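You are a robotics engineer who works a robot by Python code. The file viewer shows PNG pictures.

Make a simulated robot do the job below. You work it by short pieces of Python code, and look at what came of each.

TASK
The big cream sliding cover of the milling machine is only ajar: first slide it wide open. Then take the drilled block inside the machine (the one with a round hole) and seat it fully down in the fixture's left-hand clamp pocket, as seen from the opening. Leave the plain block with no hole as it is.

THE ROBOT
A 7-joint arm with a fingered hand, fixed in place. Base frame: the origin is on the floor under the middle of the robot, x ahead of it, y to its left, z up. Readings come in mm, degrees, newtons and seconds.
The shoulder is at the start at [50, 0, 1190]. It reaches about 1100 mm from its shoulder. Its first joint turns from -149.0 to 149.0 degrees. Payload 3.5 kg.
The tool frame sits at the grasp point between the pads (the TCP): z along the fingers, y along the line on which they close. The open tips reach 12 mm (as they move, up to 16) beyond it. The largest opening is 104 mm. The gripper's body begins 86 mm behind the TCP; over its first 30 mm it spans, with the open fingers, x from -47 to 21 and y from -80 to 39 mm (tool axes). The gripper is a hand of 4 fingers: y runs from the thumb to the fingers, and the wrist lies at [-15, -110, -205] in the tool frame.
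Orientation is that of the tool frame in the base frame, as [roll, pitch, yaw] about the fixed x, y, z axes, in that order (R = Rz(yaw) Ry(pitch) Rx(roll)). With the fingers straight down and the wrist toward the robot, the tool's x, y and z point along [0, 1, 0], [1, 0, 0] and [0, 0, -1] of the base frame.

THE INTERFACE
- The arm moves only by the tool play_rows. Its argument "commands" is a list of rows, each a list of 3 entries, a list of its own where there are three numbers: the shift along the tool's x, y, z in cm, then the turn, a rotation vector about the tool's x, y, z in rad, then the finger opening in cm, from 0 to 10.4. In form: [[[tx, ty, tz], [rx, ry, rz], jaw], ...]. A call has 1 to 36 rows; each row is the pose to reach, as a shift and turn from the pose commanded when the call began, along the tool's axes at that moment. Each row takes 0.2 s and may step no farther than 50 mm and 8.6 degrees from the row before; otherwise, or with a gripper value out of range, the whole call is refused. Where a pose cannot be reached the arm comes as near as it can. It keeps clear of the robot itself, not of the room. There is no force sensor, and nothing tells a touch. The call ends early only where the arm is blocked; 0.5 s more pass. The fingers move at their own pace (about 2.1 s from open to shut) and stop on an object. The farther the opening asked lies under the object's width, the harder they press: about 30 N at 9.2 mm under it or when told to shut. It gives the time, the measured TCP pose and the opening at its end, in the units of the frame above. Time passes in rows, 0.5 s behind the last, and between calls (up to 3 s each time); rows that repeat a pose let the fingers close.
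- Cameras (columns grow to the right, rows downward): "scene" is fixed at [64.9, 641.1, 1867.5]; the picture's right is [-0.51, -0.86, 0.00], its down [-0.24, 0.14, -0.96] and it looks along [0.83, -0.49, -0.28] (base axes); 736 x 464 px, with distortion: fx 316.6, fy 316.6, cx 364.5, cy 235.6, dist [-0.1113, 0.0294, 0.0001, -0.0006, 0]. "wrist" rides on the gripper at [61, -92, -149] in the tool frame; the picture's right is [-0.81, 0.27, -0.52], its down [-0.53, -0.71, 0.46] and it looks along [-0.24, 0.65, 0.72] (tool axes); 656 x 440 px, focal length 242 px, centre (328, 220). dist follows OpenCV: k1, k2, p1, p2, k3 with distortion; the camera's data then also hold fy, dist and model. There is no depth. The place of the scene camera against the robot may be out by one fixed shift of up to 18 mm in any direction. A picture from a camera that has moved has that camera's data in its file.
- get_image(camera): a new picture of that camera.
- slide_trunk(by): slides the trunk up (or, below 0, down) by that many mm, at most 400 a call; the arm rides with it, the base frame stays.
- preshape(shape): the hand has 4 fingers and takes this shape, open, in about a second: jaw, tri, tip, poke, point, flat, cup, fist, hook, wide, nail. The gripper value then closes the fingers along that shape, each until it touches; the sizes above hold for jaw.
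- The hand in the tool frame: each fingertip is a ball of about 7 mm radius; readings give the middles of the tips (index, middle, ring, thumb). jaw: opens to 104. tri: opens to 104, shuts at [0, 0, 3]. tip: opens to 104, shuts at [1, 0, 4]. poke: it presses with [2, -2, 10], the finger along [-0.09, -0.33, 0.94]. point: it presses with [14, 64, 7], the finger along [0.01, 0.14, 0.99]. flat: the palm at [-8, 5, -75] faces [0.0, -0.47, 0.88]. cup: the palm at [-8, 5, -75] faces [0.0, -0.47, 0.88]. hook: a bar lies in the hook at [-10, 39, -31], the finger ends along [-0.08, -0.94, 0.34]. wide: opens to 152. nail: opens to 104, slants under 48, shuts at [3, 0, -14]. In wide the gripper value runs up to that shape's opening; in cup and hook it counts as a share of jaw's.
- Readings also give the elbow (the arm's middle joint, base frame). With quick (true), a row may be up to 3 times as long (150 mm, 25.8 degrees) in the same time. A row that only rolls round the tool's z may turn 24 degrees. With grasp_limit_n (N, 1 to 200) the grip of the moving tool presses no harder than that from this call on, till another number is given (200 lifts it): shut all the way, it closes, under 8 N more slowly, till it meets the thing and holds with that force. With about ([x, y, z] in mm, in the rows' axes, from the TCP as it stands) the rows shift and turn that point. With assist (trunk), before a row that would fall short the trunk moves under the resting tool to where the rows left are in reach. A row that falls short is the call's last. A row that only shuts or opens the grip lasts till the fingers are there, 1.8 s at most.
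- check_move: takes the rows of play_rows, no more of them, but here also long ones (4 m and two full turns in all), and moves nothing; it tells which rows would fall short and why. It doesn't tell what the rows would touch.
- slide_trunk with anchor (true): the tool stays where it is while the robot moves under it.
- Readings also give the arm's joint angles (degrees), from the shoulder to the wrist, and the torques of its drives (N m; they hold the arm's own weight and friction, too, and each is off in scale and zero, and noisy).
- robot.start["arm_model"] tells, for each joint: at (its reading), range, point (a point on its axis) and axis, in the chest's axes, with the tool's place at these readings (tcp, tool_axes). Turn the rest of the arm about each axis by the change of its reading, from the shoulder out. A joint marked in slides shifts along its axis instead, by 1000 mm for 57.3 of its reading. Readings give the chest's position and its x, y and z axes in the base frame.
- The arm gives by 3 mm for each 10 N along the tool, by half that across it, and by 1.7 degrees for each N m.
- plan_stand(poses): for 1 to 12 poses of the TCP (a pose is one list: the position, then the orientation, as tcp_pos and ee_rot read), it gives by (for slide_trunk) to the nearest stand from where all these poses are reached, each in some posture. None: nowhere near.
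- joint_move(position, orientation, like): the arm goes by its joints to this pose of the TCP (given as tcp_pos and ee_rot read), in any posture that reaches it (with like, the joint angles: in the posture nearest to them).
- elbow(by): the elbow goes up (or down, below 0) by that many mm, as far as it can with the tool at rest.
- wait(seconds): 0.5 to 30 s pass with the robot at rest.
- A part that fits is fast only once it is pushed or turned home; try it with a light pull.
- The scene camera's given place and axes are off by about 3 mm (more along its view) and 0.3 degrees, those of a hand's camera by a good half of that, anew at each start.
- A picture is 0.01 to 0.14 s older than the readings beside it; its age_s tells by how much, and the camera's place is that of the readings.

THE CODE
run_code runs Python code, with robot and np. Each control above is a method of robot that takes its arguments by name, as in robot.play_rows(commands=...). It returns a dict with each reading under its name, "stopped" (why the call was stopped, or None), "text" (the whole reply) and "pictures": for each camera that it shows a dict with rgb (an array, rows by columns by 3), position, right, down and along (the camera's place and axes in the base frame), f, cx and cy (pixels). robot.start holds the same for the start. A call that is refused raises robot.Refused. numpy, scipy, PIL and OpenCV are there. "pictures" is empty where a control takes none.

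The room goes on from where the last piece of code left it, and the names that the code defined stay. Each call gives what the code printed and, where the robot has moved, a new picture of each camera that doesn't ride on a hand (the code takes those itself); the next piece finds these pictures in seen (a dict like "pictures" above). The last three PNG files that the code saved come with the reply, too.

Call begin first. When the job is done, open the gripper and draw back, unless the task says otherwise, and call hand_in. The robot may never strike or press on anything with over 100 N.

Request:
begin()

```text
The code runs in /workdir/runs/start0.
time: 0.0
tcp_pos: [590.4, -256.2, 1253.1]
ee_rot: [179.9, 0.0, 90.1]
grip_width: 103.6
shape: jaw
fingertips: [[6.3, 57.8, 3.4], [-10.9, 58.5, 3.8], [-27.9, 58.7, -0.2], [0.6, -59.1, 2.8]]
joint angles: [32.1, 117.8, 5.0, 5.0, 18.7, -85.5, -28.2]
joint torques: [0.3, 14.3, 15.98, 10.87, 0.63, 0.54, 0.01]
elbow: [404.9, -225.1, 1412.9]
trunk travel left (down, up): [-675.0, 35.0]
chest position: [0.2, -0.8, 1188.6]
chest axes: [[1.0, 0.0, 0.0005], [0.0, 1.0, 0.0], [-0.0005, 0.0, 1.0]]
at 0 s; pictures: scene
```

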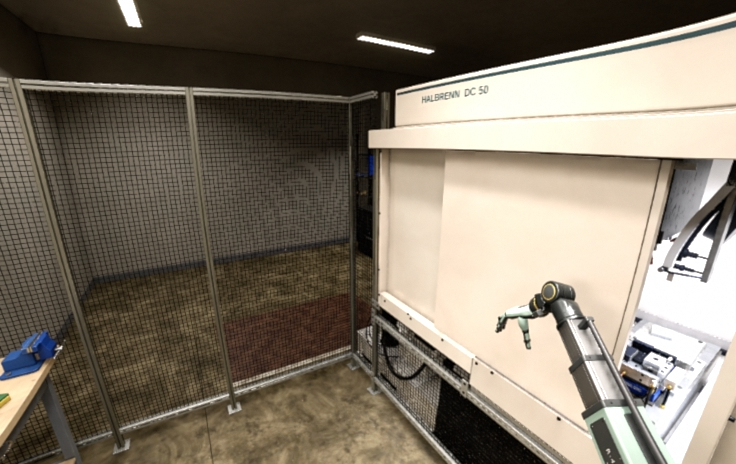

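```python
import numpy as np, json
from PIL import Image
s=robot.start
for k,v in s.items():
    if k not in('pictures',): print(k, v)
r=robot.get_image(camera='wrist')
print(r['text'])
for c,p in list(r['pictures'].items())+list(s['pictures'].items()):
    print(c,{k:v for k,v in p.items() if k!='rgb'})
Image.fromarray(r['pictures']['wrist']['rgb']).resize((1312,880),Image.LANCZOS).save('w.png')
im=Image.fromarray(s['pictures']['scene']['rgb'])
im.resize((1472,928),Image.LANCZOS).save('s.png')
im.crop((576,130,736,464)).resize((640,1336),Image.LANCZOS).save('s2.png')
```

```text
stopped None
text time: 0.0
tcp_pos: [590.4, -256.2, 1253.1]
ee_rot: [179.9, 0.0, 90.1]
grip_width: 103.6
shape: jaw
fingertips: [[6.3, 57.8, 3.4], [-10.9, 58.5, 3.8], [-27.9, 58.7, -0.2], [0.6, -59.1, 2.8]]
joint angles: [32.1, 117.8, 5.0, 5.0, 18.7, -85.5, -28.2]
joint torques: [0.3, 14.3, 15.98, 10.87, 0.63, 0.54, 0.01]
elbow: [404.9, -225.1, 1412.9]
trunk travel left (down, up): [-675.0, 35.0]
chest position: [0.2, -0.8, 1188.6]
chest axes: [[1.0, 0.0, 0.0005], [0.0, 1.0, 0.0], [-0.0005, 0.0, 1.0]]
time 0.0
tcp_pos [590.4, -256.2, 1253.1]
ee_rot [179.9, 0.0, 90.1]
grip_width 103.6
shape jaw
fingertips [[6.3, 57.8, 3.4], [-10.9, 58.5, 3.8], [-27.9, 58.7, -0.2], [0.6, -59.1, 2.8]]
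joint angles [32.1, 117.8, 5.0, 5.0, 18.7, -85.5, -28.2]
joint torques [0.3, 14.3, 15.98, 10.87, 0.63, 0.54, 0.01]
elbow [404.9, -225.1, 1412.9]
trunk travel left (down, up) [-675.0, 35.0]
chest position [0.2, -0.8, 1188.6]
chest axes [[1.0, 0.0, 0.0005], [0.0, 1.0, 0.0], [-0.0005, 0.0, 1.0]]
arm_model {'at': [32.14, 117.82, 5.02, 5.02, 18.73, -85.52, -28.15], 'range': [[-147.0, 147.0], [38.0, 138.0], [0.0, 14.0], [0.0, 14.0], [-164.0, 164.0], [-115.0, 115.0], [-172.0, 172.0]], 'point': [[50.5, 0.0, -129.4], [50.6, 0.0, 0.6], [326.0, -173.0, 172.1], [406.7, -223.7, 222.3], [406.7, -223.7, 222.3], [481.6, -270.7, 268.9], [520.7, -270.7, 217.0]], 'axis': [[-0.0005, 0.0, -1.0], [-0.5319, -0.8468, 0.0003], [0.7491, -0.4705, 0.4663], [0.7491, -0.4705, 0.4663], [0.7491, -0.4705, 0.4663], [-0.377, -0.8816, -0.2838], [0.6014, -0.0001, -0.7989]], 'slides': [False, False, True, True, False, False, False], 'tcp': [592.0, -255.7, 63.6], 'tool_axes': [[0.0001, 1.0, 0.0], [1.0, -0.0001, -0.0005], [-0.0005, 0.0, -1.0]]}
taken
wrist {'position': array([ 499.7, -194.8, 1402. ]), 'right': array([ 0.2762, -0.8095,  0.518 ]), 'down': array([-0.7122, -0.5343, -0.4552]), 'along': array([ 0.6453, -0.2432, -0.7242]), 'f': 241.6, 'cx': 328.0, 'cy': 220.0, 'age_s': 0.047}
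scene {'position': array([  64.9,  641.1, 1867.5]), 'right': array([-0.5103, -0.86  ,  0.    ]), 'down': array([-0.2388,  0.1417, -0.9607]), 'along': array([ 0.8262, -0.4902, -0.2777]), 'f': 316.6, 'cx': 364.5, 'cy': 235.6, 'fy': 316.6, 'dist': array([-1.113e-01,  2.940e-02,  1.000e-04, -6.000e-04,  0.000e+00]), 'model': 'radial', 'age_s': 0.064}
wrist {'position': array([ 499.7, -194.8, 1402. ]), 'right': array([ 0.2762, -0.8095,  0.518 ]), 'down': array([-0.7122, -0.5343, -0.4552]), 'along': array([ 0.6453, -0.2432, -0.7242]), 'f': 241.6, 'cx': 328.0, 'cy': 220.0, 'age_s': 0.047}
at 0 s; pictures: w.png, s.png, s2.png
```

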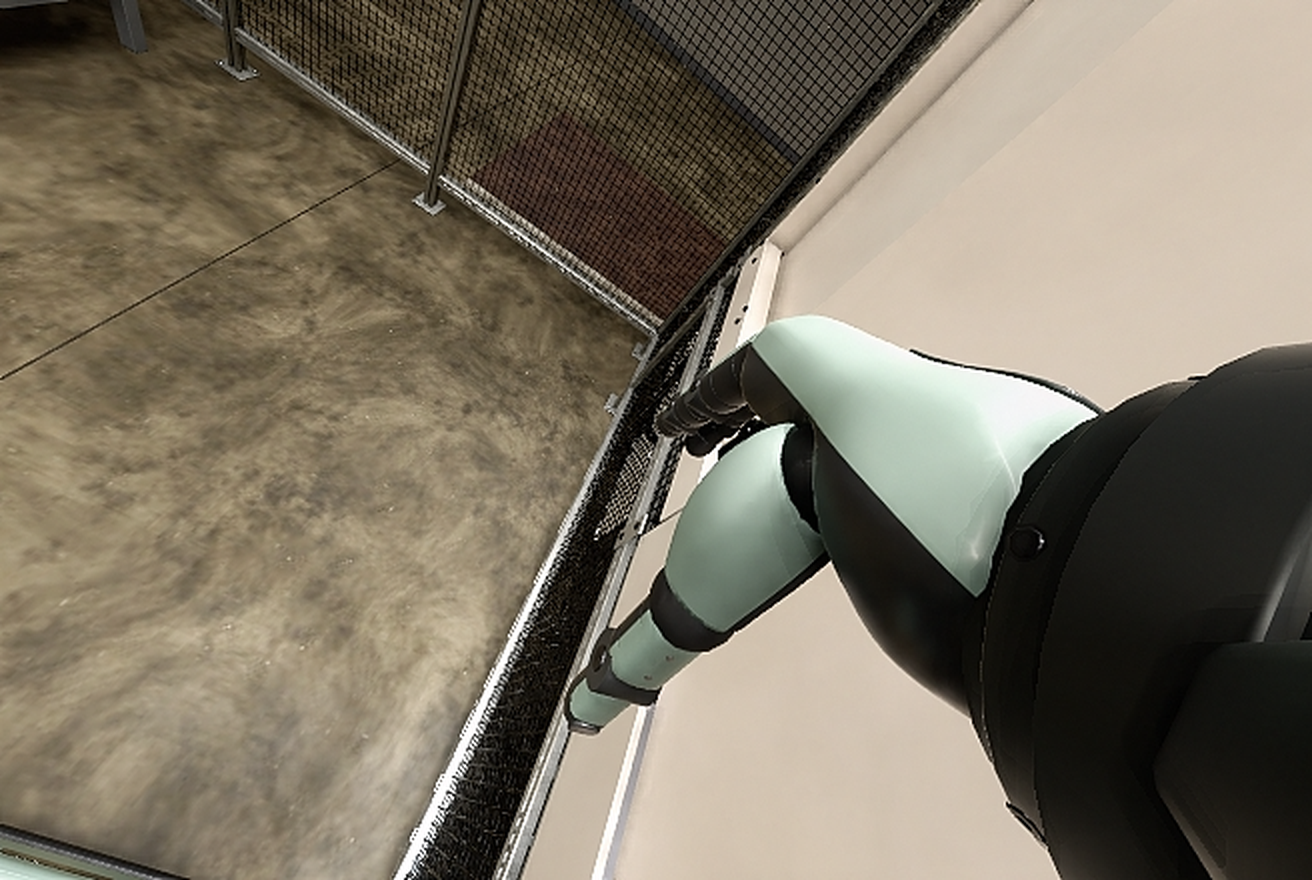

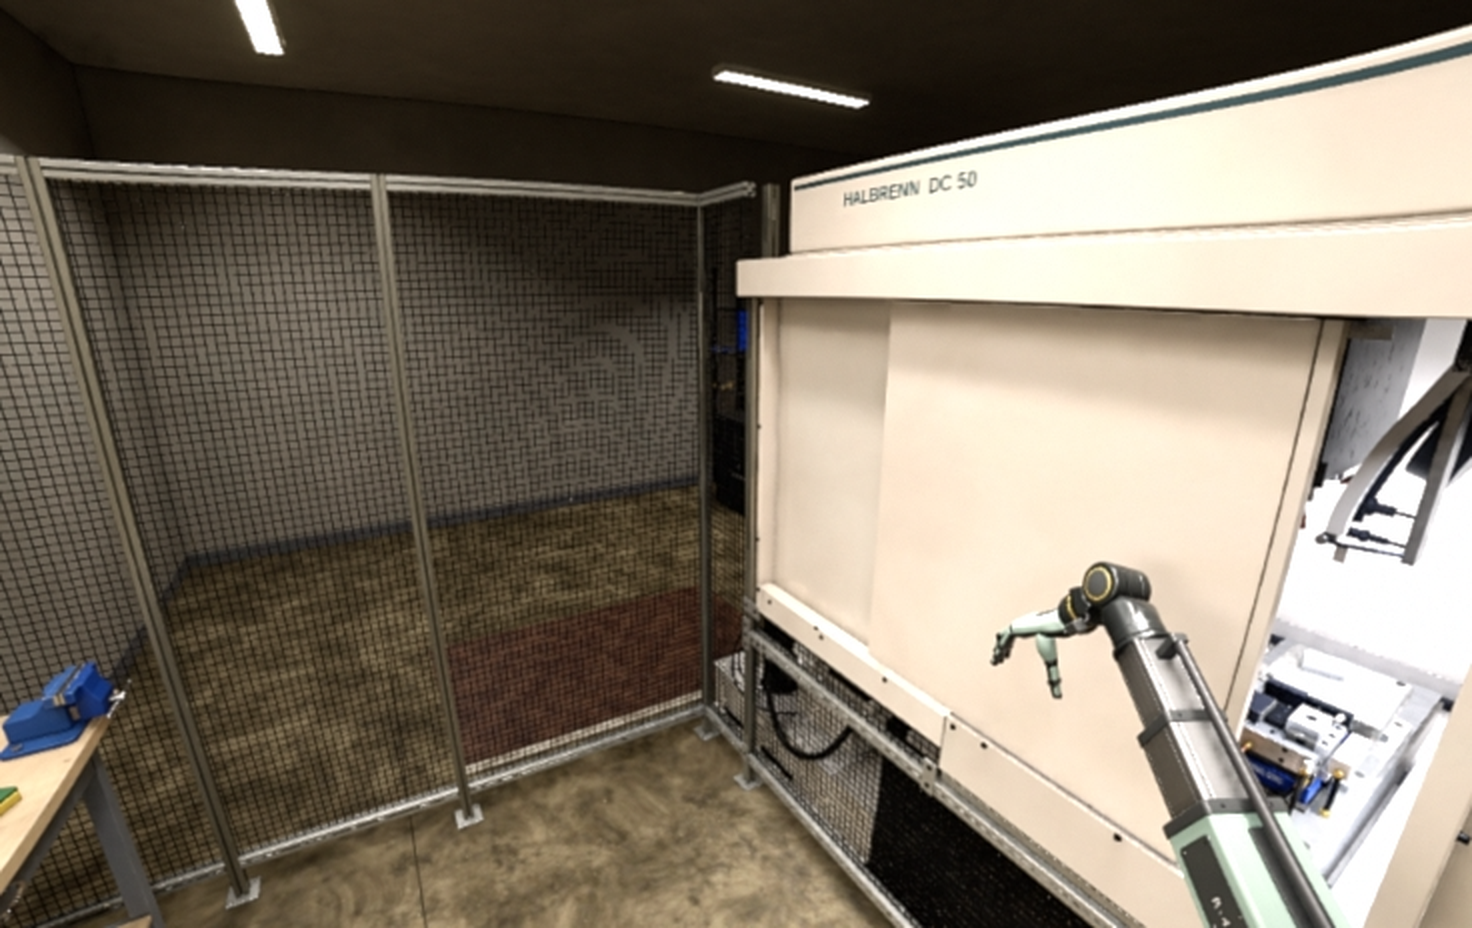

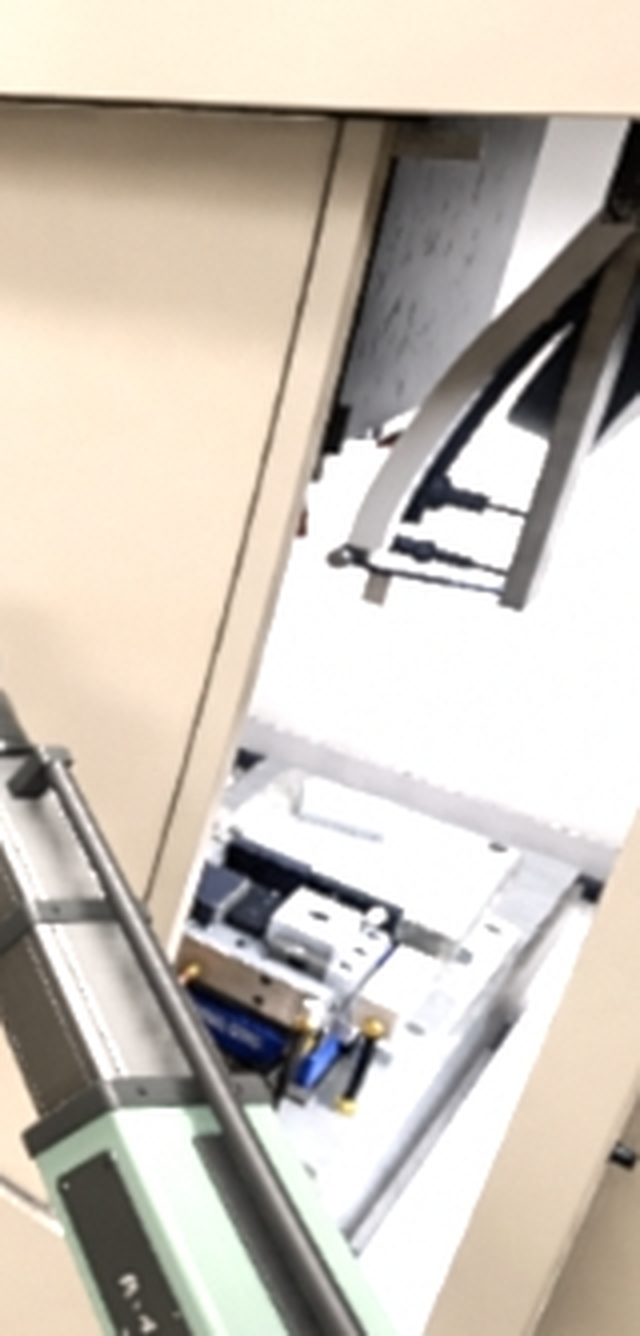

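```python
import cv2
from scipy.spatial.transform import Rotation as Rot
np.set_printoptions(precision=1,suppress=True,linewidth=160)
def ray(p,u,v):
    if 'dist' in p:
        K=np.array([[p['f'],0,p['cx']],[0,p['fy'],p['cy']],[0,0,1]])
        xy=cv2.undistortPointsIter(np.array([[[u,v]]],float),K,np.array(p['dist']),None,None,(3,100,1e-9))[0,0]
    else:
        xy=[(u-p['cx'])/p['f'],(v-p['cy'])/p['f']]
    d=xy[0]*p['right']+xy[1]*p['down']+p['along']
    return np.array(p['position'],float),d/np.linalg.norm(d)
def proj(p,X):
    X=np.atleast_2d(np.array(X,float))-p['position']
    x=X@p['right']/(X@p['along']); y=X@p['down']/(X@p['along'])
    if 'dist' in p:
        k1,k2,p1,p2,k3=p['dist']; r2=x*x+y*y; f=1+k1*r2+k2*r2**2+k3*r2**3
        x,y=x*f+2*p1*x*y+p2*(r2+2*x*x), y*f+p1*(r2+2*y*y)+2*p2*x*y
    return np.c_[x*p['f']+p['cx'],y*p['f']+p['cy']]
def hit(p,u,v,ax,val):
    o,d=ray(p,u,v); return o+d*(val-o[ax])/d[ax]
def tri(*obs):
    A=np.zeros((3,3));b=np.zeros(3);rs=[]
    for p,u,v in obs:
        o,d=ray(p,u,v);M=np.eye(3)-np.outer(d,d);A+=M;b+=M@o;rs.append((o,M))
    X=np.linalg.solve(A,b)
    return X,np.array([np.linalg.norm(M@(X-o)) for o,M in rs])
S0=s['pictures']['scene'];W0=r['pictures']['wrist']
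print('post',hit(S0,745/2,780/2,2,0),hit(W0,612/2,403/2,2,0))
print('post2',hit(S0,705/2,733/2,2,0),hit(W0,640/2,350/2,2,0))
print('post3',hit(S0,468/2,818/2,2,0),hit(W0,428/2,204/2,2,0))
print('rail end',tri((S0,765/2,585/2),(W0,768/2,242/2)))
print('rail joint',tri((S0,949/2,714/2),(W0,675/2,515/2)))
print('screw',tri((S0,769/2,601/2),(W0,754/2,261/2)))
print('screw',tri((S0,815/2,627/2),(W0,745/2,307/2)))
for y in (-380,-420,-460):
    print(y,[hit(S0,u/2,v/2,1,y) for u,v in [(891,304),(868,652),(1322,322),(1345,322),(1228,720),(1243,730),(1472,690),(1375,928),(778,300),(775,585),(1170,860)]])
```

```text
post [1771.4 -446.1    0. ] [1784.  -439.5    0. ]
post2 [2104.  -446.2    0. ] [2141.4 -444.4    0. ]
post3 [2109.1  560.2   -0. ] [2120.6  556.1    0. ]
rail end (array([1647.5, -437.4,  922. ]), array([1.2, 1.2]))
rail joint (array([ 838.1, -412.3,  932.4]), array([6.2, 6.2]))
screw (array([1622.6, -437.9,  875.2]), array([2.5, 2.5]))
screw (array([1373.3, -434.2,  903.9]), array([4.6, 4.6]))
-380 [array([1094. , -380. , 1840.2]), array([1090. , -380. ,  981.4]), array([ 327.3, -380. , 1846.5]), array([ 304.4, -380. , 1847.9]), array([ 317.2, -380. , 1265.5]), array([ 295.6, -380. , 1261.3]), array([ 105.8, -380. , 1444.3]), array([ 102.6, -380. , 1076.2]), array([1523.6, -380. , 1840.8]), array([1509. , -380. ,  994.1]), array([ 335., -380.,  971.])]
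-420 [array([1134.3, -420. , 1839.2]), array([1130.1, -420. ,  946.7]), array([ 337.6, -420. , 1845.7]), array([ 313.8, -420. , 1847.1]), array([ 327.1, -420. , 1242. ]), array([ 304.6, -420. , 1237.6]), array([ 107.5, -420. , 1427.7]), array([ 104.1, -420. , 1045.2]), array([1580.7, -420. , 1839.7]), array([1565.6, -420. ,  959.9]), array([ 345.6, -420. ,  935.9])]
-460 [array([1174.6, -460. , 1838.1]), array([1170.3, -460. ,  912. ]), array([ 347.9, -460. , 1844.9]), array([ 323.2, -460. , 1846.3]), array([ 336.9, -460. , 1218.4]), array([ 313.7, -460. , 1213.8]), array([ 109.1, -460. , 1411.1]), array([ 105.6, -460. , 1014.2]), array([1637.9, -460. , 1838.7]), array([1622.1, -460. ,  925.7]), array([ 356.2, -460. ,  900.8])]
at 0 s; pictures: none, as the robot has not moved
```

```python
from scipy.spatial.transform import Slerp
WR=np.array([-15.,-110,-205]); CAM=np.array([61.,-92,-149])
def Rm(e): return Rot.from_euler('xyz',e,degrees=True).as_matrix()
def eul(R): return Rot.from_matrix(R).as_euler('xyz',degrees=True)
class St: pass
st=St(); st.p=np.array(s['tcp_pos'],float); st.R=Rm(s['ee_rot']); st.jaw=10.4; st.last=s
def brief(r):
    print('t',r['time'],'tcp',r['tcp_pos'],'rot',r['ee_rot'],'grip',r['grip_width'],'q',r['joint angles'],'tq',r['joint torques'],'chest',r['chest position'][2],'stop',r['stopped'])
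def sync(r=None):
    r=r or st.last
    st.p=np.array(r['tcp_pos'],float); st.R=Rm(r['ee_rot']); st.last=r
def path(p0,R0,p1,R1,mm=30,deg=6,pivot=None):
    pv=np.zeros(3) if pivot is None else np.array(pivot,float)
    a=p0+R0@pv;b=p1+R1@pv
    rv=Rot.from_matrix(R0.T@R1).as_rotvec()
    n=max(1,int(np.ceil(np.degrees(np.linalg.norm(rv))/deg)))
    while True:
        out=[]
        for i in range(1,n+1):
            t=i/n;R=R0@Rot.from_rotvec(rv*t).as_matrix();out.append((a+(b-a)*t-R@pv,R))
        P=np.array([p0]+[o[0] for o in out])
        if np.linalg.norm(np.diff(P,axis=0),axis=1).max()<=mm+1e-6: return out
        n+=1
def rows_of(poses,jaw):
    return [[(st.R.T@(p-st.p)/10).tolist(),Rot.from_matrix(st.R.T@R).as_rotvec().tolist(),float(jaw)] for p,R in poses]
def play(poses,jaw=None,quiet=False,**kw):
    if jaw is not None: st.jaw=jaw
    for i in range(0,len(poses),36):
        ch=poses[i:i+36]
        r=robot.play_rows(commands=rows_of(ch,st.jaw),**kw)
        st.last=r
        if r['stopped']:
            print('STOPPED',r['text']); sync(r); return r
        st.p,st.R=np.array(ch[-1][0],float),ch[-1][1]
    if not quiet:
        brief(r); print('  err',np.array(r['tcp_pos'])-st.p,np.degrees(Rot.from_matrix(Rm(r['ee_rot'])@st.R.T).as_rotvec()))
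    return r
def goto(p=None,R=None,jaw=None,mm=30,deg=6,pivot=None,**kw):
    p=st.p if p is None else np.array(p,float); R=st.R if R is None else R
    return play(path(st.p,st.R,p,R,mm,deg,pivot),jaw,**kw)
def gow(w,R,**kw): return goto(np.array(w,float)-R@WR,R,pivot=WR,**kw)
def check(p,R,pivot=None):
    ps=path(st.p,st.R,np.array(p,float),R,60,12,pivot)
    print(robot.check_move(commands=rows_of(ps,st.jaw))['text'])
pics={}
def snap(name,cam='wrist',sc=2,save=True):
    p=robot.get_image(camera=cam)['pictures'][cam]; pics[name]=p
    if save:
        im=Image.fromarray(p['rgb']); im.resize((im.width*sc,im.height*sc),Image.LANCZOS).save(name+'.png')
    return p
def crop(p,box,sc,name,gamma=1):
    a=p['rgb']
    if gamma!=1: a=(255*(a/255.)**gamma).astype(np.uint8)
    im=Image.fromarray(a).crop(box); im.resize((im.width*sc,im.height*sc),Image.BICUBIC).save(name+'.png')
def Rz(a): return Rot.from_euler('z',a,degrees=True).as_matrix()
def Rx(a): return Rot.from_euler('x',a,degrees=True).as_matrix()
def Ry(a): return Rot.from_euler('y',a,degrees=True).as_matrix()
RD=np.array([[0,1,0],[1,0,0],[0,0,-1.]]).T  # fingers down, wrist toward robot
# arm model
AM=s['arm_model']; q0=np.array(AM['at'])
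def fk(q,chest):
    T=np.eye(4);pts=[]
    for i in range(7):
        a=np.array(AM['axis'][i]);a/=np.linalg.norm(a);P=np.array(AM['point'][i]);M=np.eye(4);d=np.radians(q[i]-q0[i])
        if AM['slides'][i]: M[:3,3]=a*d*1000
        else:
            M[:3,:3]=Rot.from_rotvec(a*d).as_matrix();M[:3,3]=P-M[:3,:3]@P
        T=T@M;pts.append(T[:3,:3]@P+T[:3,3]+chest)
    return T[:3,:3]@np.array(AM['tcp'])+T[:3,3]+chest,T[:3,:3]@np.array(AM['tool_axes']).T,np.array(pts)
from scipy.optimize import least_squares
def ik(p,R,cz=None,qi=None):
    ch=np.array(st.last['chest position'],float)
    if cz is not None: ch[2]=cz
    qi=np.array(st.last['joint angles'] if qi is None else qi,float)
    def f(q):
        a,b,_=fk(q,ch);return np.r_[a-p,300*Rot.from_matrix(b@R.T).as_rotvec(),q[2]-q[3]]
    return least_squares(f,qi).x
R1=Rz(-90)@RD
w=np.array([400,-120,1450.])
print(ik(w-R1@WR,R1))
check(w-R1@WR,R1,WR)
```

```text
[  18.8  125.3    1.5    1.5  -36.7 -107.7   54.2]
every row is in reach
fingertips at the last pose, as now bent (base frame): [[422.0, -287.0, 1242.0], [405.0, -288.0, 1242.0], [388.0, -288.0, 1246.0], [416.0, -170.0, 1243.0]]
at 0 s; pictures: scene
```

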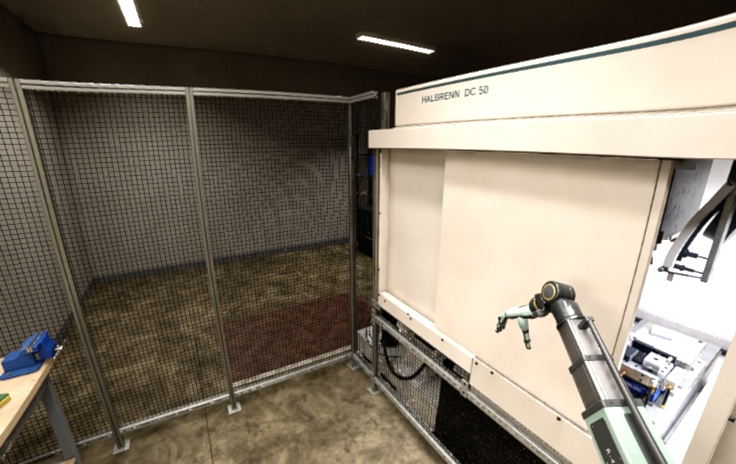

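```python
R1=Rz(-105)@Ry(-20)@RD
w=np.array([430,-60,1400.])
print(ik(w-R1@WR,R1), w-R1@WR)
gow([450,-100,1430],RD)
gow(w,R1)
snap('a1');
```

```text
[   8.8  118.8    1.1    1.1  -62.5 -110.    68. ] [ 399.6 -231.5 1245. ]
t 1.8 tcp [562.0, -86.0, 1223.3] rot [179.8, 0.1, 90.0] grip 103.6 q [14.1, 120.0, 2.3, 2.3, 8.3, -83.9, -12.2] tq [-0.05, 11.01, 16.53, 11.8, 0.54, 0.67, -0.04] chest 1188.6 stop None
  err [ 2.  -1.  -1.7] [-0.1 -0.2  0. ]
t 6.6 tcp [400.4, -228.4, 1245.5] rot [159.8, 0.2, -15.1] grip 103.6 q [8.5, 118.6, 1.2, 1.2, -62.7, -110.3, 68.1] tq [0.85, 9.98, 16.84, 11.76, -0.6, 0.42, 0.02] chest 1188.6 stop None
  err [0.8 3.1 0.5] [-0.1  0.2 -0.1]
at 7 s; pictures: scene, a1.png
```

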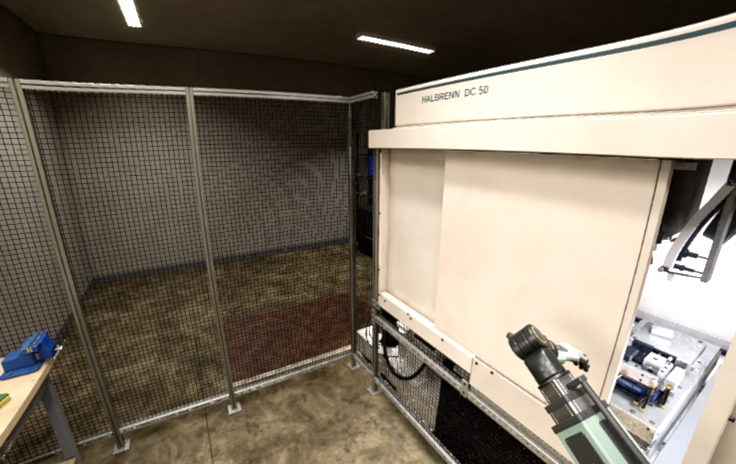

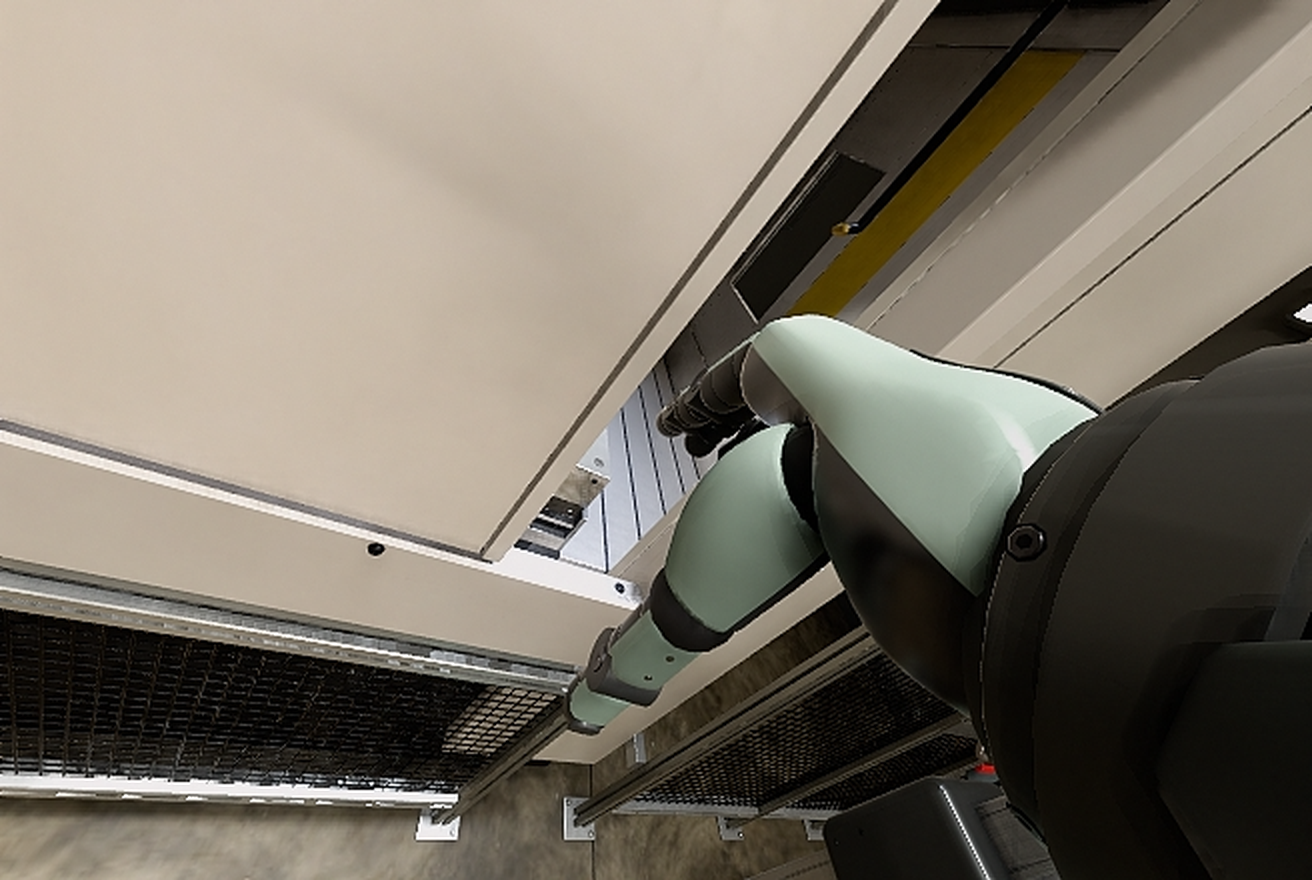

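```python
S1=seen['scene'];A1=pics['a1']
def tri2(*obs):
    A=np.zeros((2,2));b=np.zeros(2);rs=[]
    for p,u,v in obs:
        o,d=ray(p,u,v);o=o[:2];d=d[:2]/np.linalg.norm(d[:2]);M=np.eye(2)-np.outer(d,d);A+=M;b+=M@o;rs.append((o,M))
    X=np.linalg.solve(A,b)
    return X,np.array([np.linalg.norm(M@(X-o)) for o,M in rs])
print('strip left',tri2((S1,1322/2,322/2),(S1,1228/2,720/2),(A1,895/2,3/2),(A1,490/2,555/2)))
print('edge',tri2((S1,1345/2,322/2),(S1,1243/2,730/2),(A1,938/2,3/2),(A1,515/2,545/2)))
for y in (-430,-450,-470): print(y,[hit(A1,u/2,v/2,1,y) for u,v in [(490,560),(515,545),(640,590),(640,605),(376,549),(10,425),(10,437),(940,355),(1000,365),(875,330)]])
print([hit(A1,u/2,v/2,2,0) for u,v in [(437,822),(578,818),(597,760),(730,828)]])
crop(S1,(576,230,736,464),5,'c1')
crop(A1,(220,180,380,340),6,'c2')
```

```text
strip left (array([ 347.1, -478.4]), array([5.3, 5.5, 3.2, 3.1]))
edge (array([ 324.3, -485.4]), array([4.7, 4.8, 0.9, 0.8]))
-430 [array([ 360.9, -430. ,  951.7]), array([ 349.3, -430. ,  983.9]), array([ 189.6, -430. ,  972.2]), array([ 171.7, -430. ,  946.5]), array([ 460. , -430. ,  922.5]), array([ 703.2, -430. ,  952.1]), array([ 703.4, -430. ,  939.8]), array([ 152.9, -430. , 1355.5]), array([  94.9, -430. , 1379.8]), array([ 221.4, -430. , 1338.9])]
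-450 [array([ 352.2, -450. ,  926.3]), array([ 340. , -450. ,  960.5]), array([ 170.2, -450. ,  948.1]), array([ 151.1, -450. ,  920.8]), array([ 457.6, -450. ,  895.3]), array([ 716.2, -450. ,  926.8]), array([ 716.4, -450. ,  913.7]), array([ 131.1, -450. , 1355.6]), array([  69.5, -450. , 1381.4]), array([ 204., -450., 1338.])]
-470 [array([ 343.6, -470. ,  900.9]), array([ 330.7, -470. ,  937.2]), array([ 150.7, -470. ,  924.1]), array([ 130.6, -470. ,  895.1]), array([ 455.3, -470. ,  868.1]), array([ 729.1, -470. ,  901.4]), array([ 729.4, -470. ,  887.6]), array([ 109.4, -470. , 1355.7]), array([  44.1, -470. , 1383.1]), array([ 186.6, -470. , 1337.1])]
[array([  65.3, -459.3,    0. ]), array([-295.4, -473.4,   -0. ]), array([-359.6, -610.4,    0. ]), array([-831.8, -458.4,    0. ])]
at 7 s; pictures: c1.png, c2.png
```

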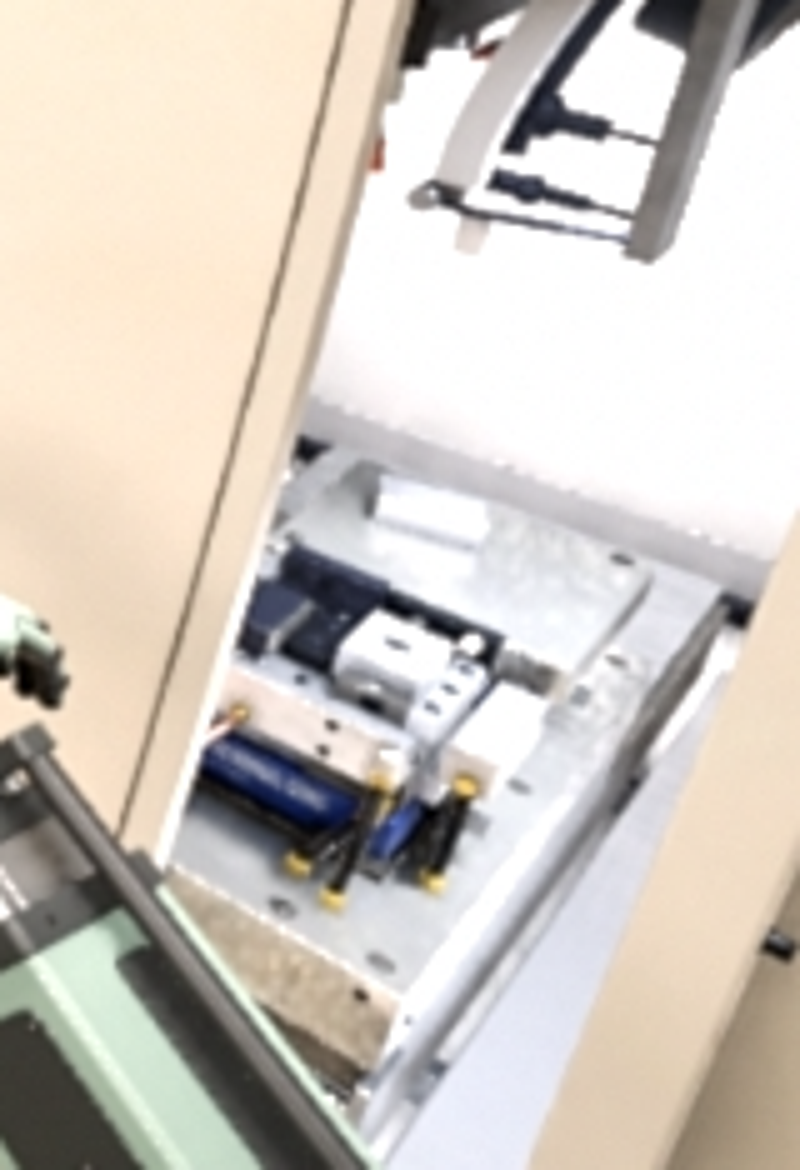

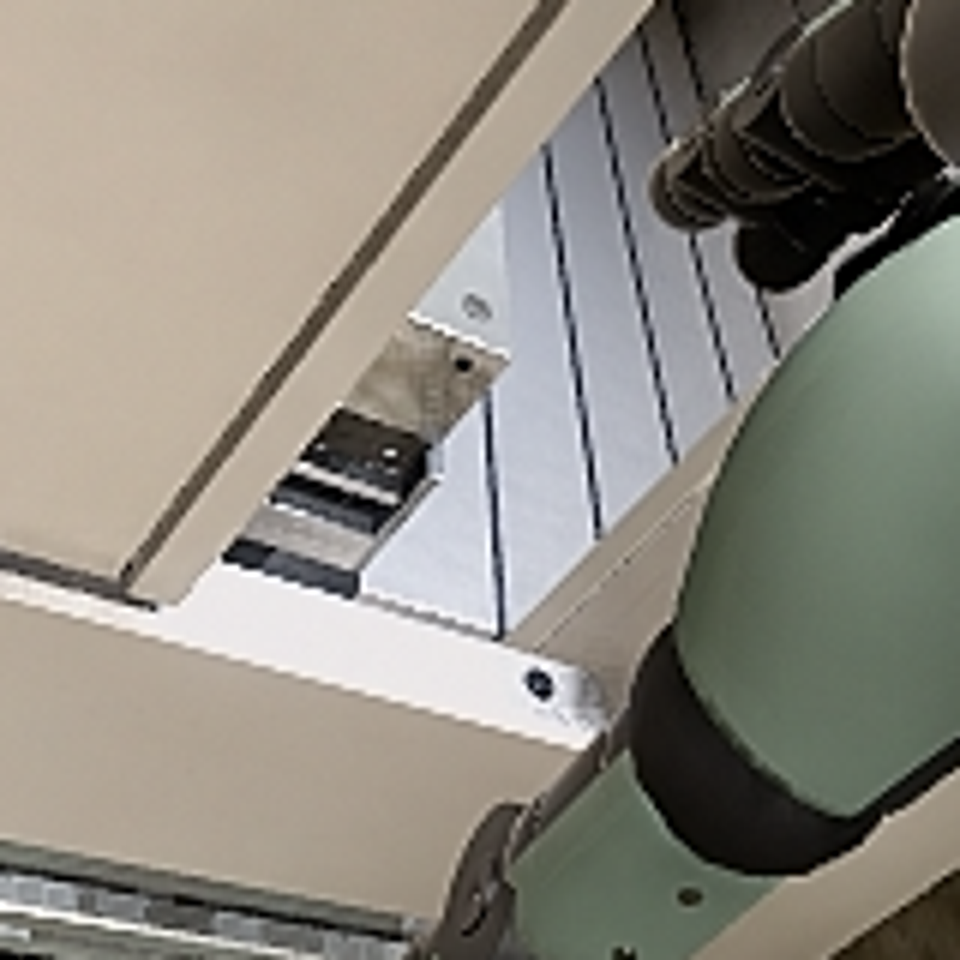

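```python
R1=Rz(-100)@Ry(-8)@RD
w=np.array([245,-215,1480.])
print(ik(w-R1@WR,R1), w-R1@WR)
gow([370,-150,1470],R1)
snap('a2')
gow(w,R1)
snap('a3');
```

```text
[  47.8  135.2    0.3    0.3  -34.7 -101.3   34.6] [ 235.9 -353.  1292.3]
t 7.9 tcp [363.1, -286.9, 1281.8] rot [172.0, -0.1, -10.1] grip 103.7 q [24.7, 128.3, 1.5, 1.5, -45.9, -107.3, 52.7] tq [0.67, 9.82, 21.38, 15.26, -0.32, 0.57, -0.06] chest 1188.6 stop None
  err [ 2.2  1.1 -0.5] [-0.  -0.1 -0.1]
t 9.5 tcp [235.3, -353.4, 1292.1] rot [172.1, -0.1, -10.2] grip 103.7 q [47.5, 134.9, 0.3, 0.3, -34.9, -101.3, 35.0] tq [0.37, 8.15, 23.96, 17.4, -0.28, 0.67, -0.07] chest 1188.6 stop None
  err [-0.6 -0.4 -0.2] [ 0.1 -0.1 -0.2]
at 10 s; pictures: scene, a2.png, a3.png
```

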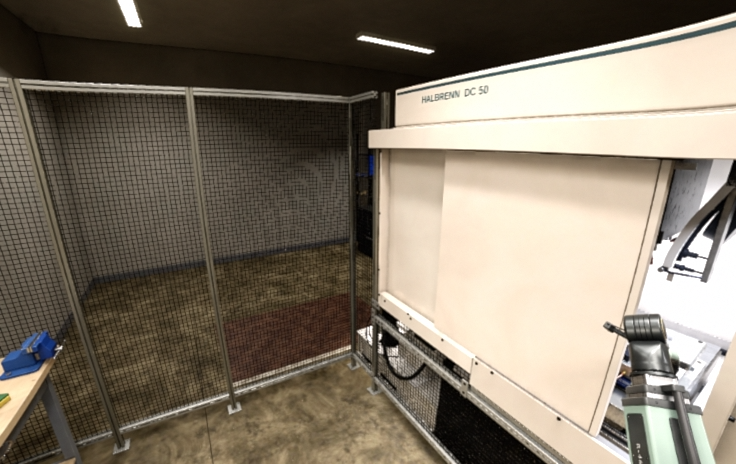

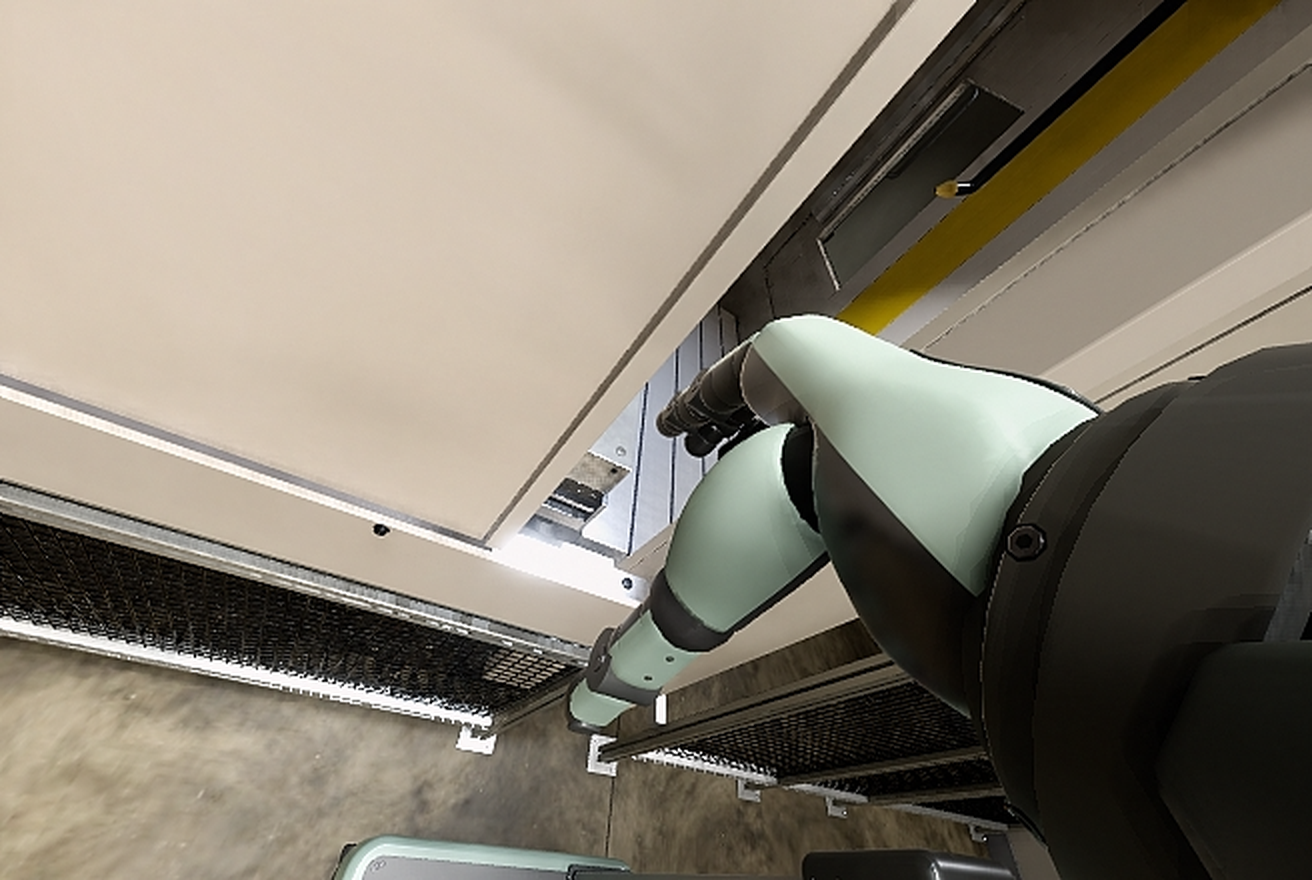

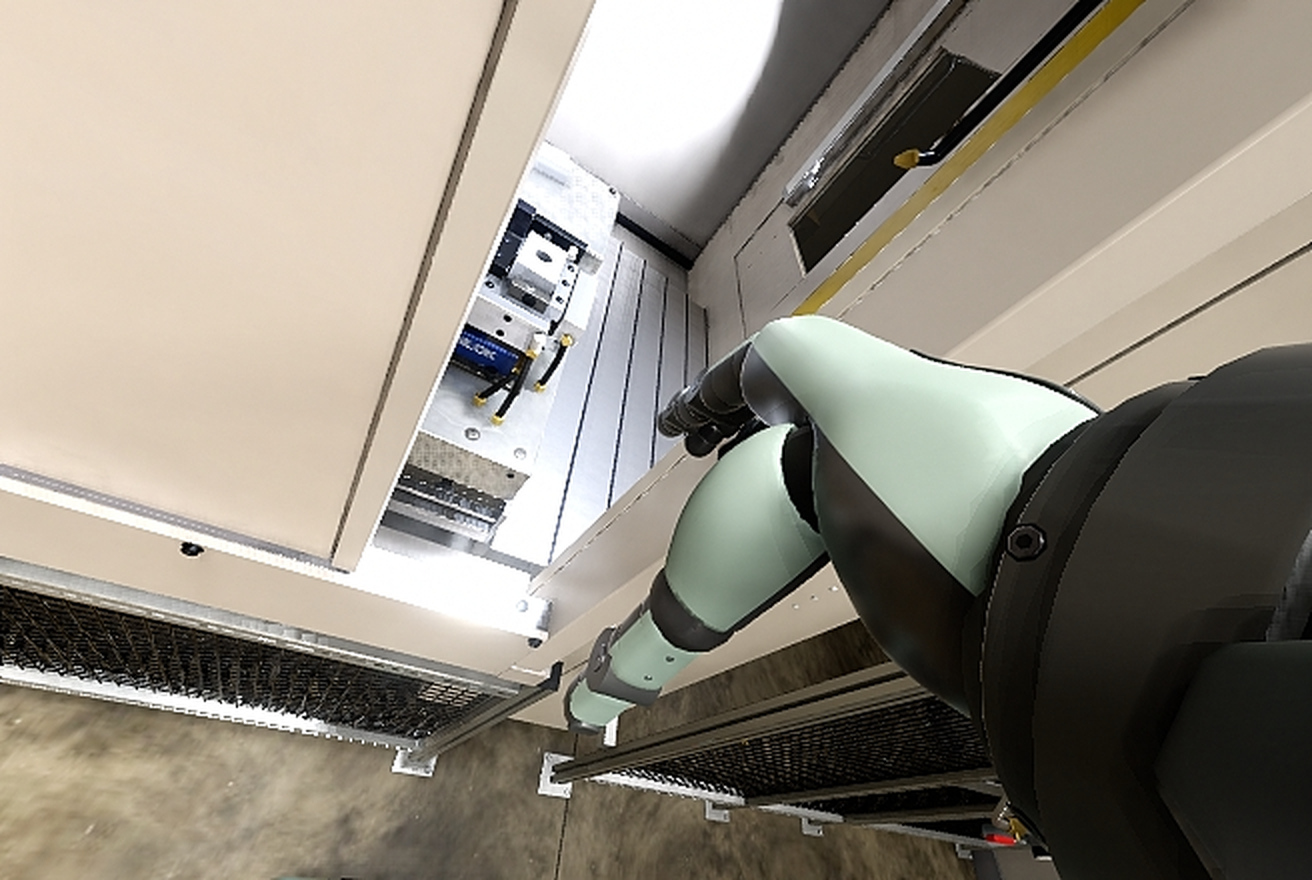

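```python
A2=pics['a2'];A3=pics['a3'];S1=seen['scene']
def h(p,u,v): return (p,u/2-.25,v/2-.25)
print('strip left',tri2(h(A1,895,3),h(A1,490,555),h(A2,910,3),h(A2,492,540),h(A3,517,3),h(A3,338,560)))
print('strip left base',tri2(h(A1,884,3),h(A1,482,553),h(A2,897,3),h(A2,486,537),h(A3,505,3),h(A3,332,558)))
print('edge',tri2(h(A1,938,3),h(A1,515,545),h(A2,972,3),h(A2,525,527),h(A3,594,3),h(A3,372,540)))
print('screw',tri(h(A1,376,549),h(A2,381,530),h(A3,191,549)))
print('screw sill',tri(h(A1,620,588),h(A2,627,582),h(A3,522,605)))
print('nozzle',tri(h(A1,840,230),h(A2,945,189),h(A3,905,158)))
print('table corner',tri(h(A1,610,478),h(A2,630,470),h(A3,531,476)))
print('table screw',tri(h(A1,598,462),h(A2,621,452),h(A3,520,454)))
print('strip bottom',tri(h(A1,492,561),h(A2,494,549),h(A3,347,571)))
print('hole',tri(h(A3,544,256),(S0,576+318/4,130+916/4)))
print('jamb inner',tri2(h(A1,607,573),h(A2,628,556),h(A3,548,565),h(A3,680,445)))
print('jamb line',tri2(h(A1,875,325),h(A1,1190,10),h(A2,920,345),h(A2,1225,65),h(A3,850,310),h(A3,1190,3)))
print('jamb front',tri2(h(A1,940,355),h(A1,1300,30),h(A2,1020,378),h(A2,1305,197),h(A3,950,362),h(A3,1305,92)))
crop(A3,(170,50,330,330),5,'c2')
```

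```text
strip left (array([ 353.9, -464.6]), array([2.5, 3.2, 1.9, 1. , 1.3, 1.6]))
strip left base (array([ 358.9, -469.2]), array([1.2, 1.2, 0. , 0. , 0.6, 0.6]))
edge (array([ 333.4, -466.9]), array([0.8, 0.4, 0.6, 0.9, 0.9, 0.8]))
screw (array([ 458.2, -447.8,  898. ]), array([0.6, 0.5, 0.3]))
screw sill (array([ 167. , -484. ,  900.6]), array([1. , 1.4, 0.4]))
nozzle (array([  -82. , -1071.8,  1408.3]), array([1.2, 2.4, 1.2]))
table corner (array([ 215.6, -605.3,  967.3]), array([2.2, 1.7, 2.3]))
table screw (array([ 235.3, -626.3,  970. ]), array([2. , 1.1, 1.3]))
strip bottom (array([ 343.3, -465. ,  905.1]), array([1.3, 1.2, 1.6]))
hole (array([ 305.9, -885.4, 1060.8]), array([2.7, 2.7]))
jamb inner (array([ 120.5, -582.4]), array([0.2, 0.4, 2. , 2.2]))
jamb line (array([ 112.4, -574.5]), array([ 8. ,  5.8,  1.2, 22.9,  4.2,  3.8]))
jamb front (array([  80.8, -503.4]), array([4.5, 0.9, 1.3, 3.4, 3.1, 3.7]))
at 10 s; pictures: c2.png
```

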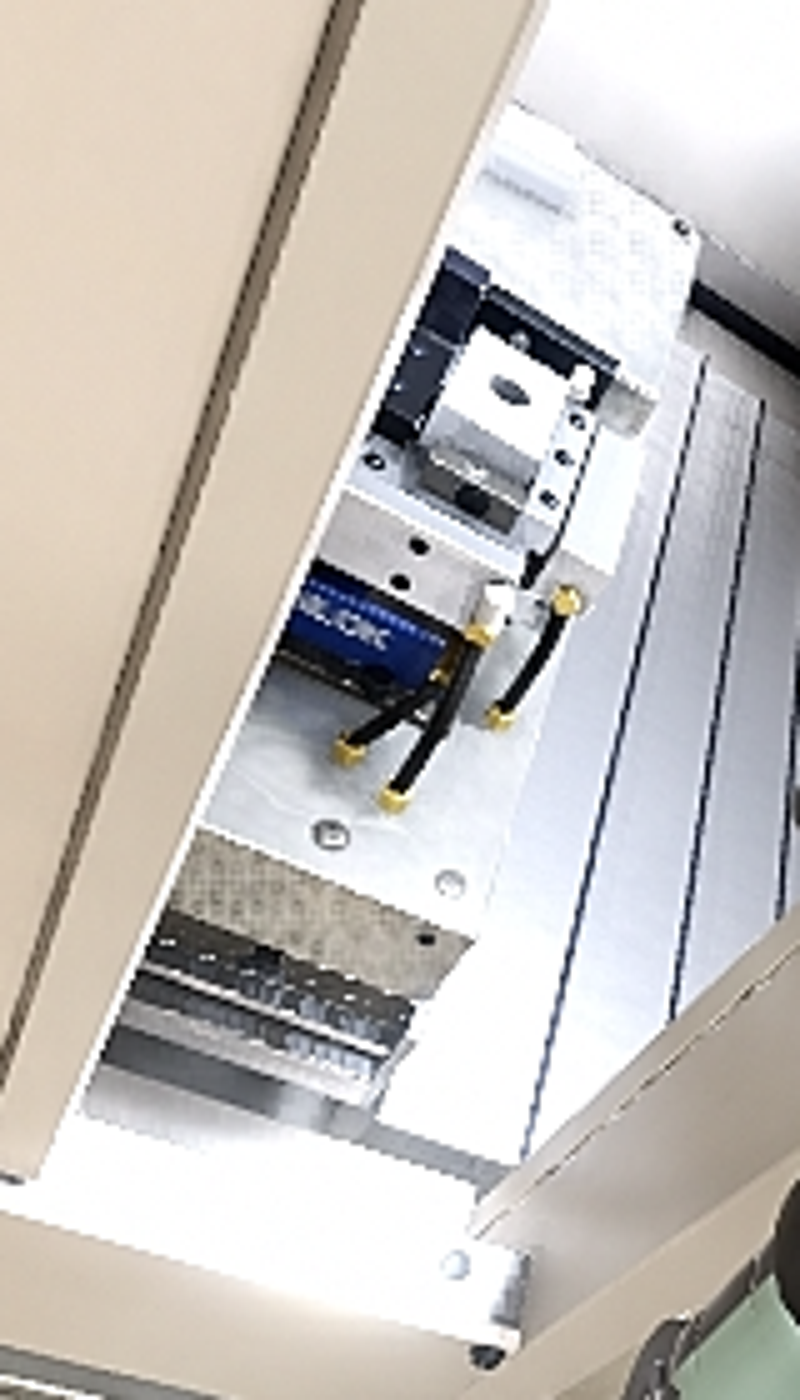

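```python
r=robot.preshape(shape='fist'); print(r['text']); st.last=r
RP=np.array([[0,0,1],[0,-1,0],[1,0,0.]]).T
w=np.array([245,-215,1480.])
gow(w,RP)
w=np.array([150,-265,1490.])
print(ik(w-RP@WR,RP))
gow([200,-250,1490],RP)
gow(w,RP)
print(st.last['text'])
snap('a4');
```

```text
time: 11.1
tcp_pos: [235.1, -353.5, 1292.2]
ee_rot: [171.9, 0.0, -10.1]
grip_width: 0.0
shape: fist
fingertips: [[5.7, -6.0, -56.4], [-8.5, -8.4, -53.3], [-25.2, -9.9, -60.8], [21.6, 20.1, -20.2]]
joint angles: [47.4, 134.9, 0.3, 0.3, -35.1, -101.3, 35.0]
joint torques: [0.68, 7.69, 24.11, 17.44, -0.23, 0.6, -0.03]
elbow: [199.2, -160.8, 1408.5]
trunk travel left (down, up): [-675.0, 35.0]
chest position: [-0.2, -0.7, 1188.6]
chest axes: [[1.0, 0.0, 0.0008], [0.0, 1.0, -0.0001], [-0.0008, 0.0001, 1.0]]
t 14.9 tcp [449.6, -324.0, 1495.9] rot [133.2, -89.7, 46.8] grip 95.7 q [47.5, 135.2, 0.4, 0.4, 14.6, -46.3, 79.5] tq [0.87, 8.03, 24.27, 16.83, 0.37, 1.03, -0.18] chest 1188.6 stop None
  err [-0.4  1.   0.9] [-0.2  0.2 -0. ]
[ 69.4 136.9   0.3   0.3  41.  -54.7  63.4]
t 15.9 tcp [404.2, -357.0, 1506.2] rot [135.0, -89.7, 45.3] grip 95.7 q [58.8, 136.2, 0.5, 0.5, 29.2, -50.1, 70.0] tq [0.8, 8.71, 25.03, 17.76, 0.57, 0.89, -0.11] chest 1188.6 stop None
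  err [-0.8  3.   1.2] [-0.2  0.2  0.3]
t 16.8 tcp [355.4, -371.5, 1504.3] rot [106.3, -89.9, 73.8] grip 95.7 q [68.9, 137.0, 0.3, 0.3, 40.5, -54.7, 63.5] tq [0.41, 7.9, 24.88, 17.72, 0.73, 0.81, -0.13] chest 1189.6 stop None
  err [ 0.4  3.5 -0.7] [-0.1  0.   0.1]
time: 16.8
tcp_pos: [355.4, -371.5, 1504.3]
ee_rot: [106.3, -89.9, 73.8]
grip_width: 95.7
shape: fist
fingertips: [[4.4, -6.2, -58.1], [-9.5, -7.0, -56.8], [-23.6, -10.4, -61.7], [20.4, 17.9, -19.1]]
joint angles: [68.9, 137.0, 0.3, 0.3, 40.5, -54.7, 63.5]
joint torques: [0.41, 7.9, 24.88, 17.72, 0.73, 0.81, -0.13]
elbow: [127.8, -197.6, 1418.0]
joints allow a turn about the tool's z of: [0.0, 0.0]
trunk travel left (down, up): [-675.0, 35.0]
chest position: [-1.6, 0.8, 1189.6]
chest axes: [[1.0, 0.0001, 0.0009], [-0.0001, 1.0, 0.0], [-0.0009, 0.0, 1.0]]
at 17 s; pictures: scene, a4.png
```

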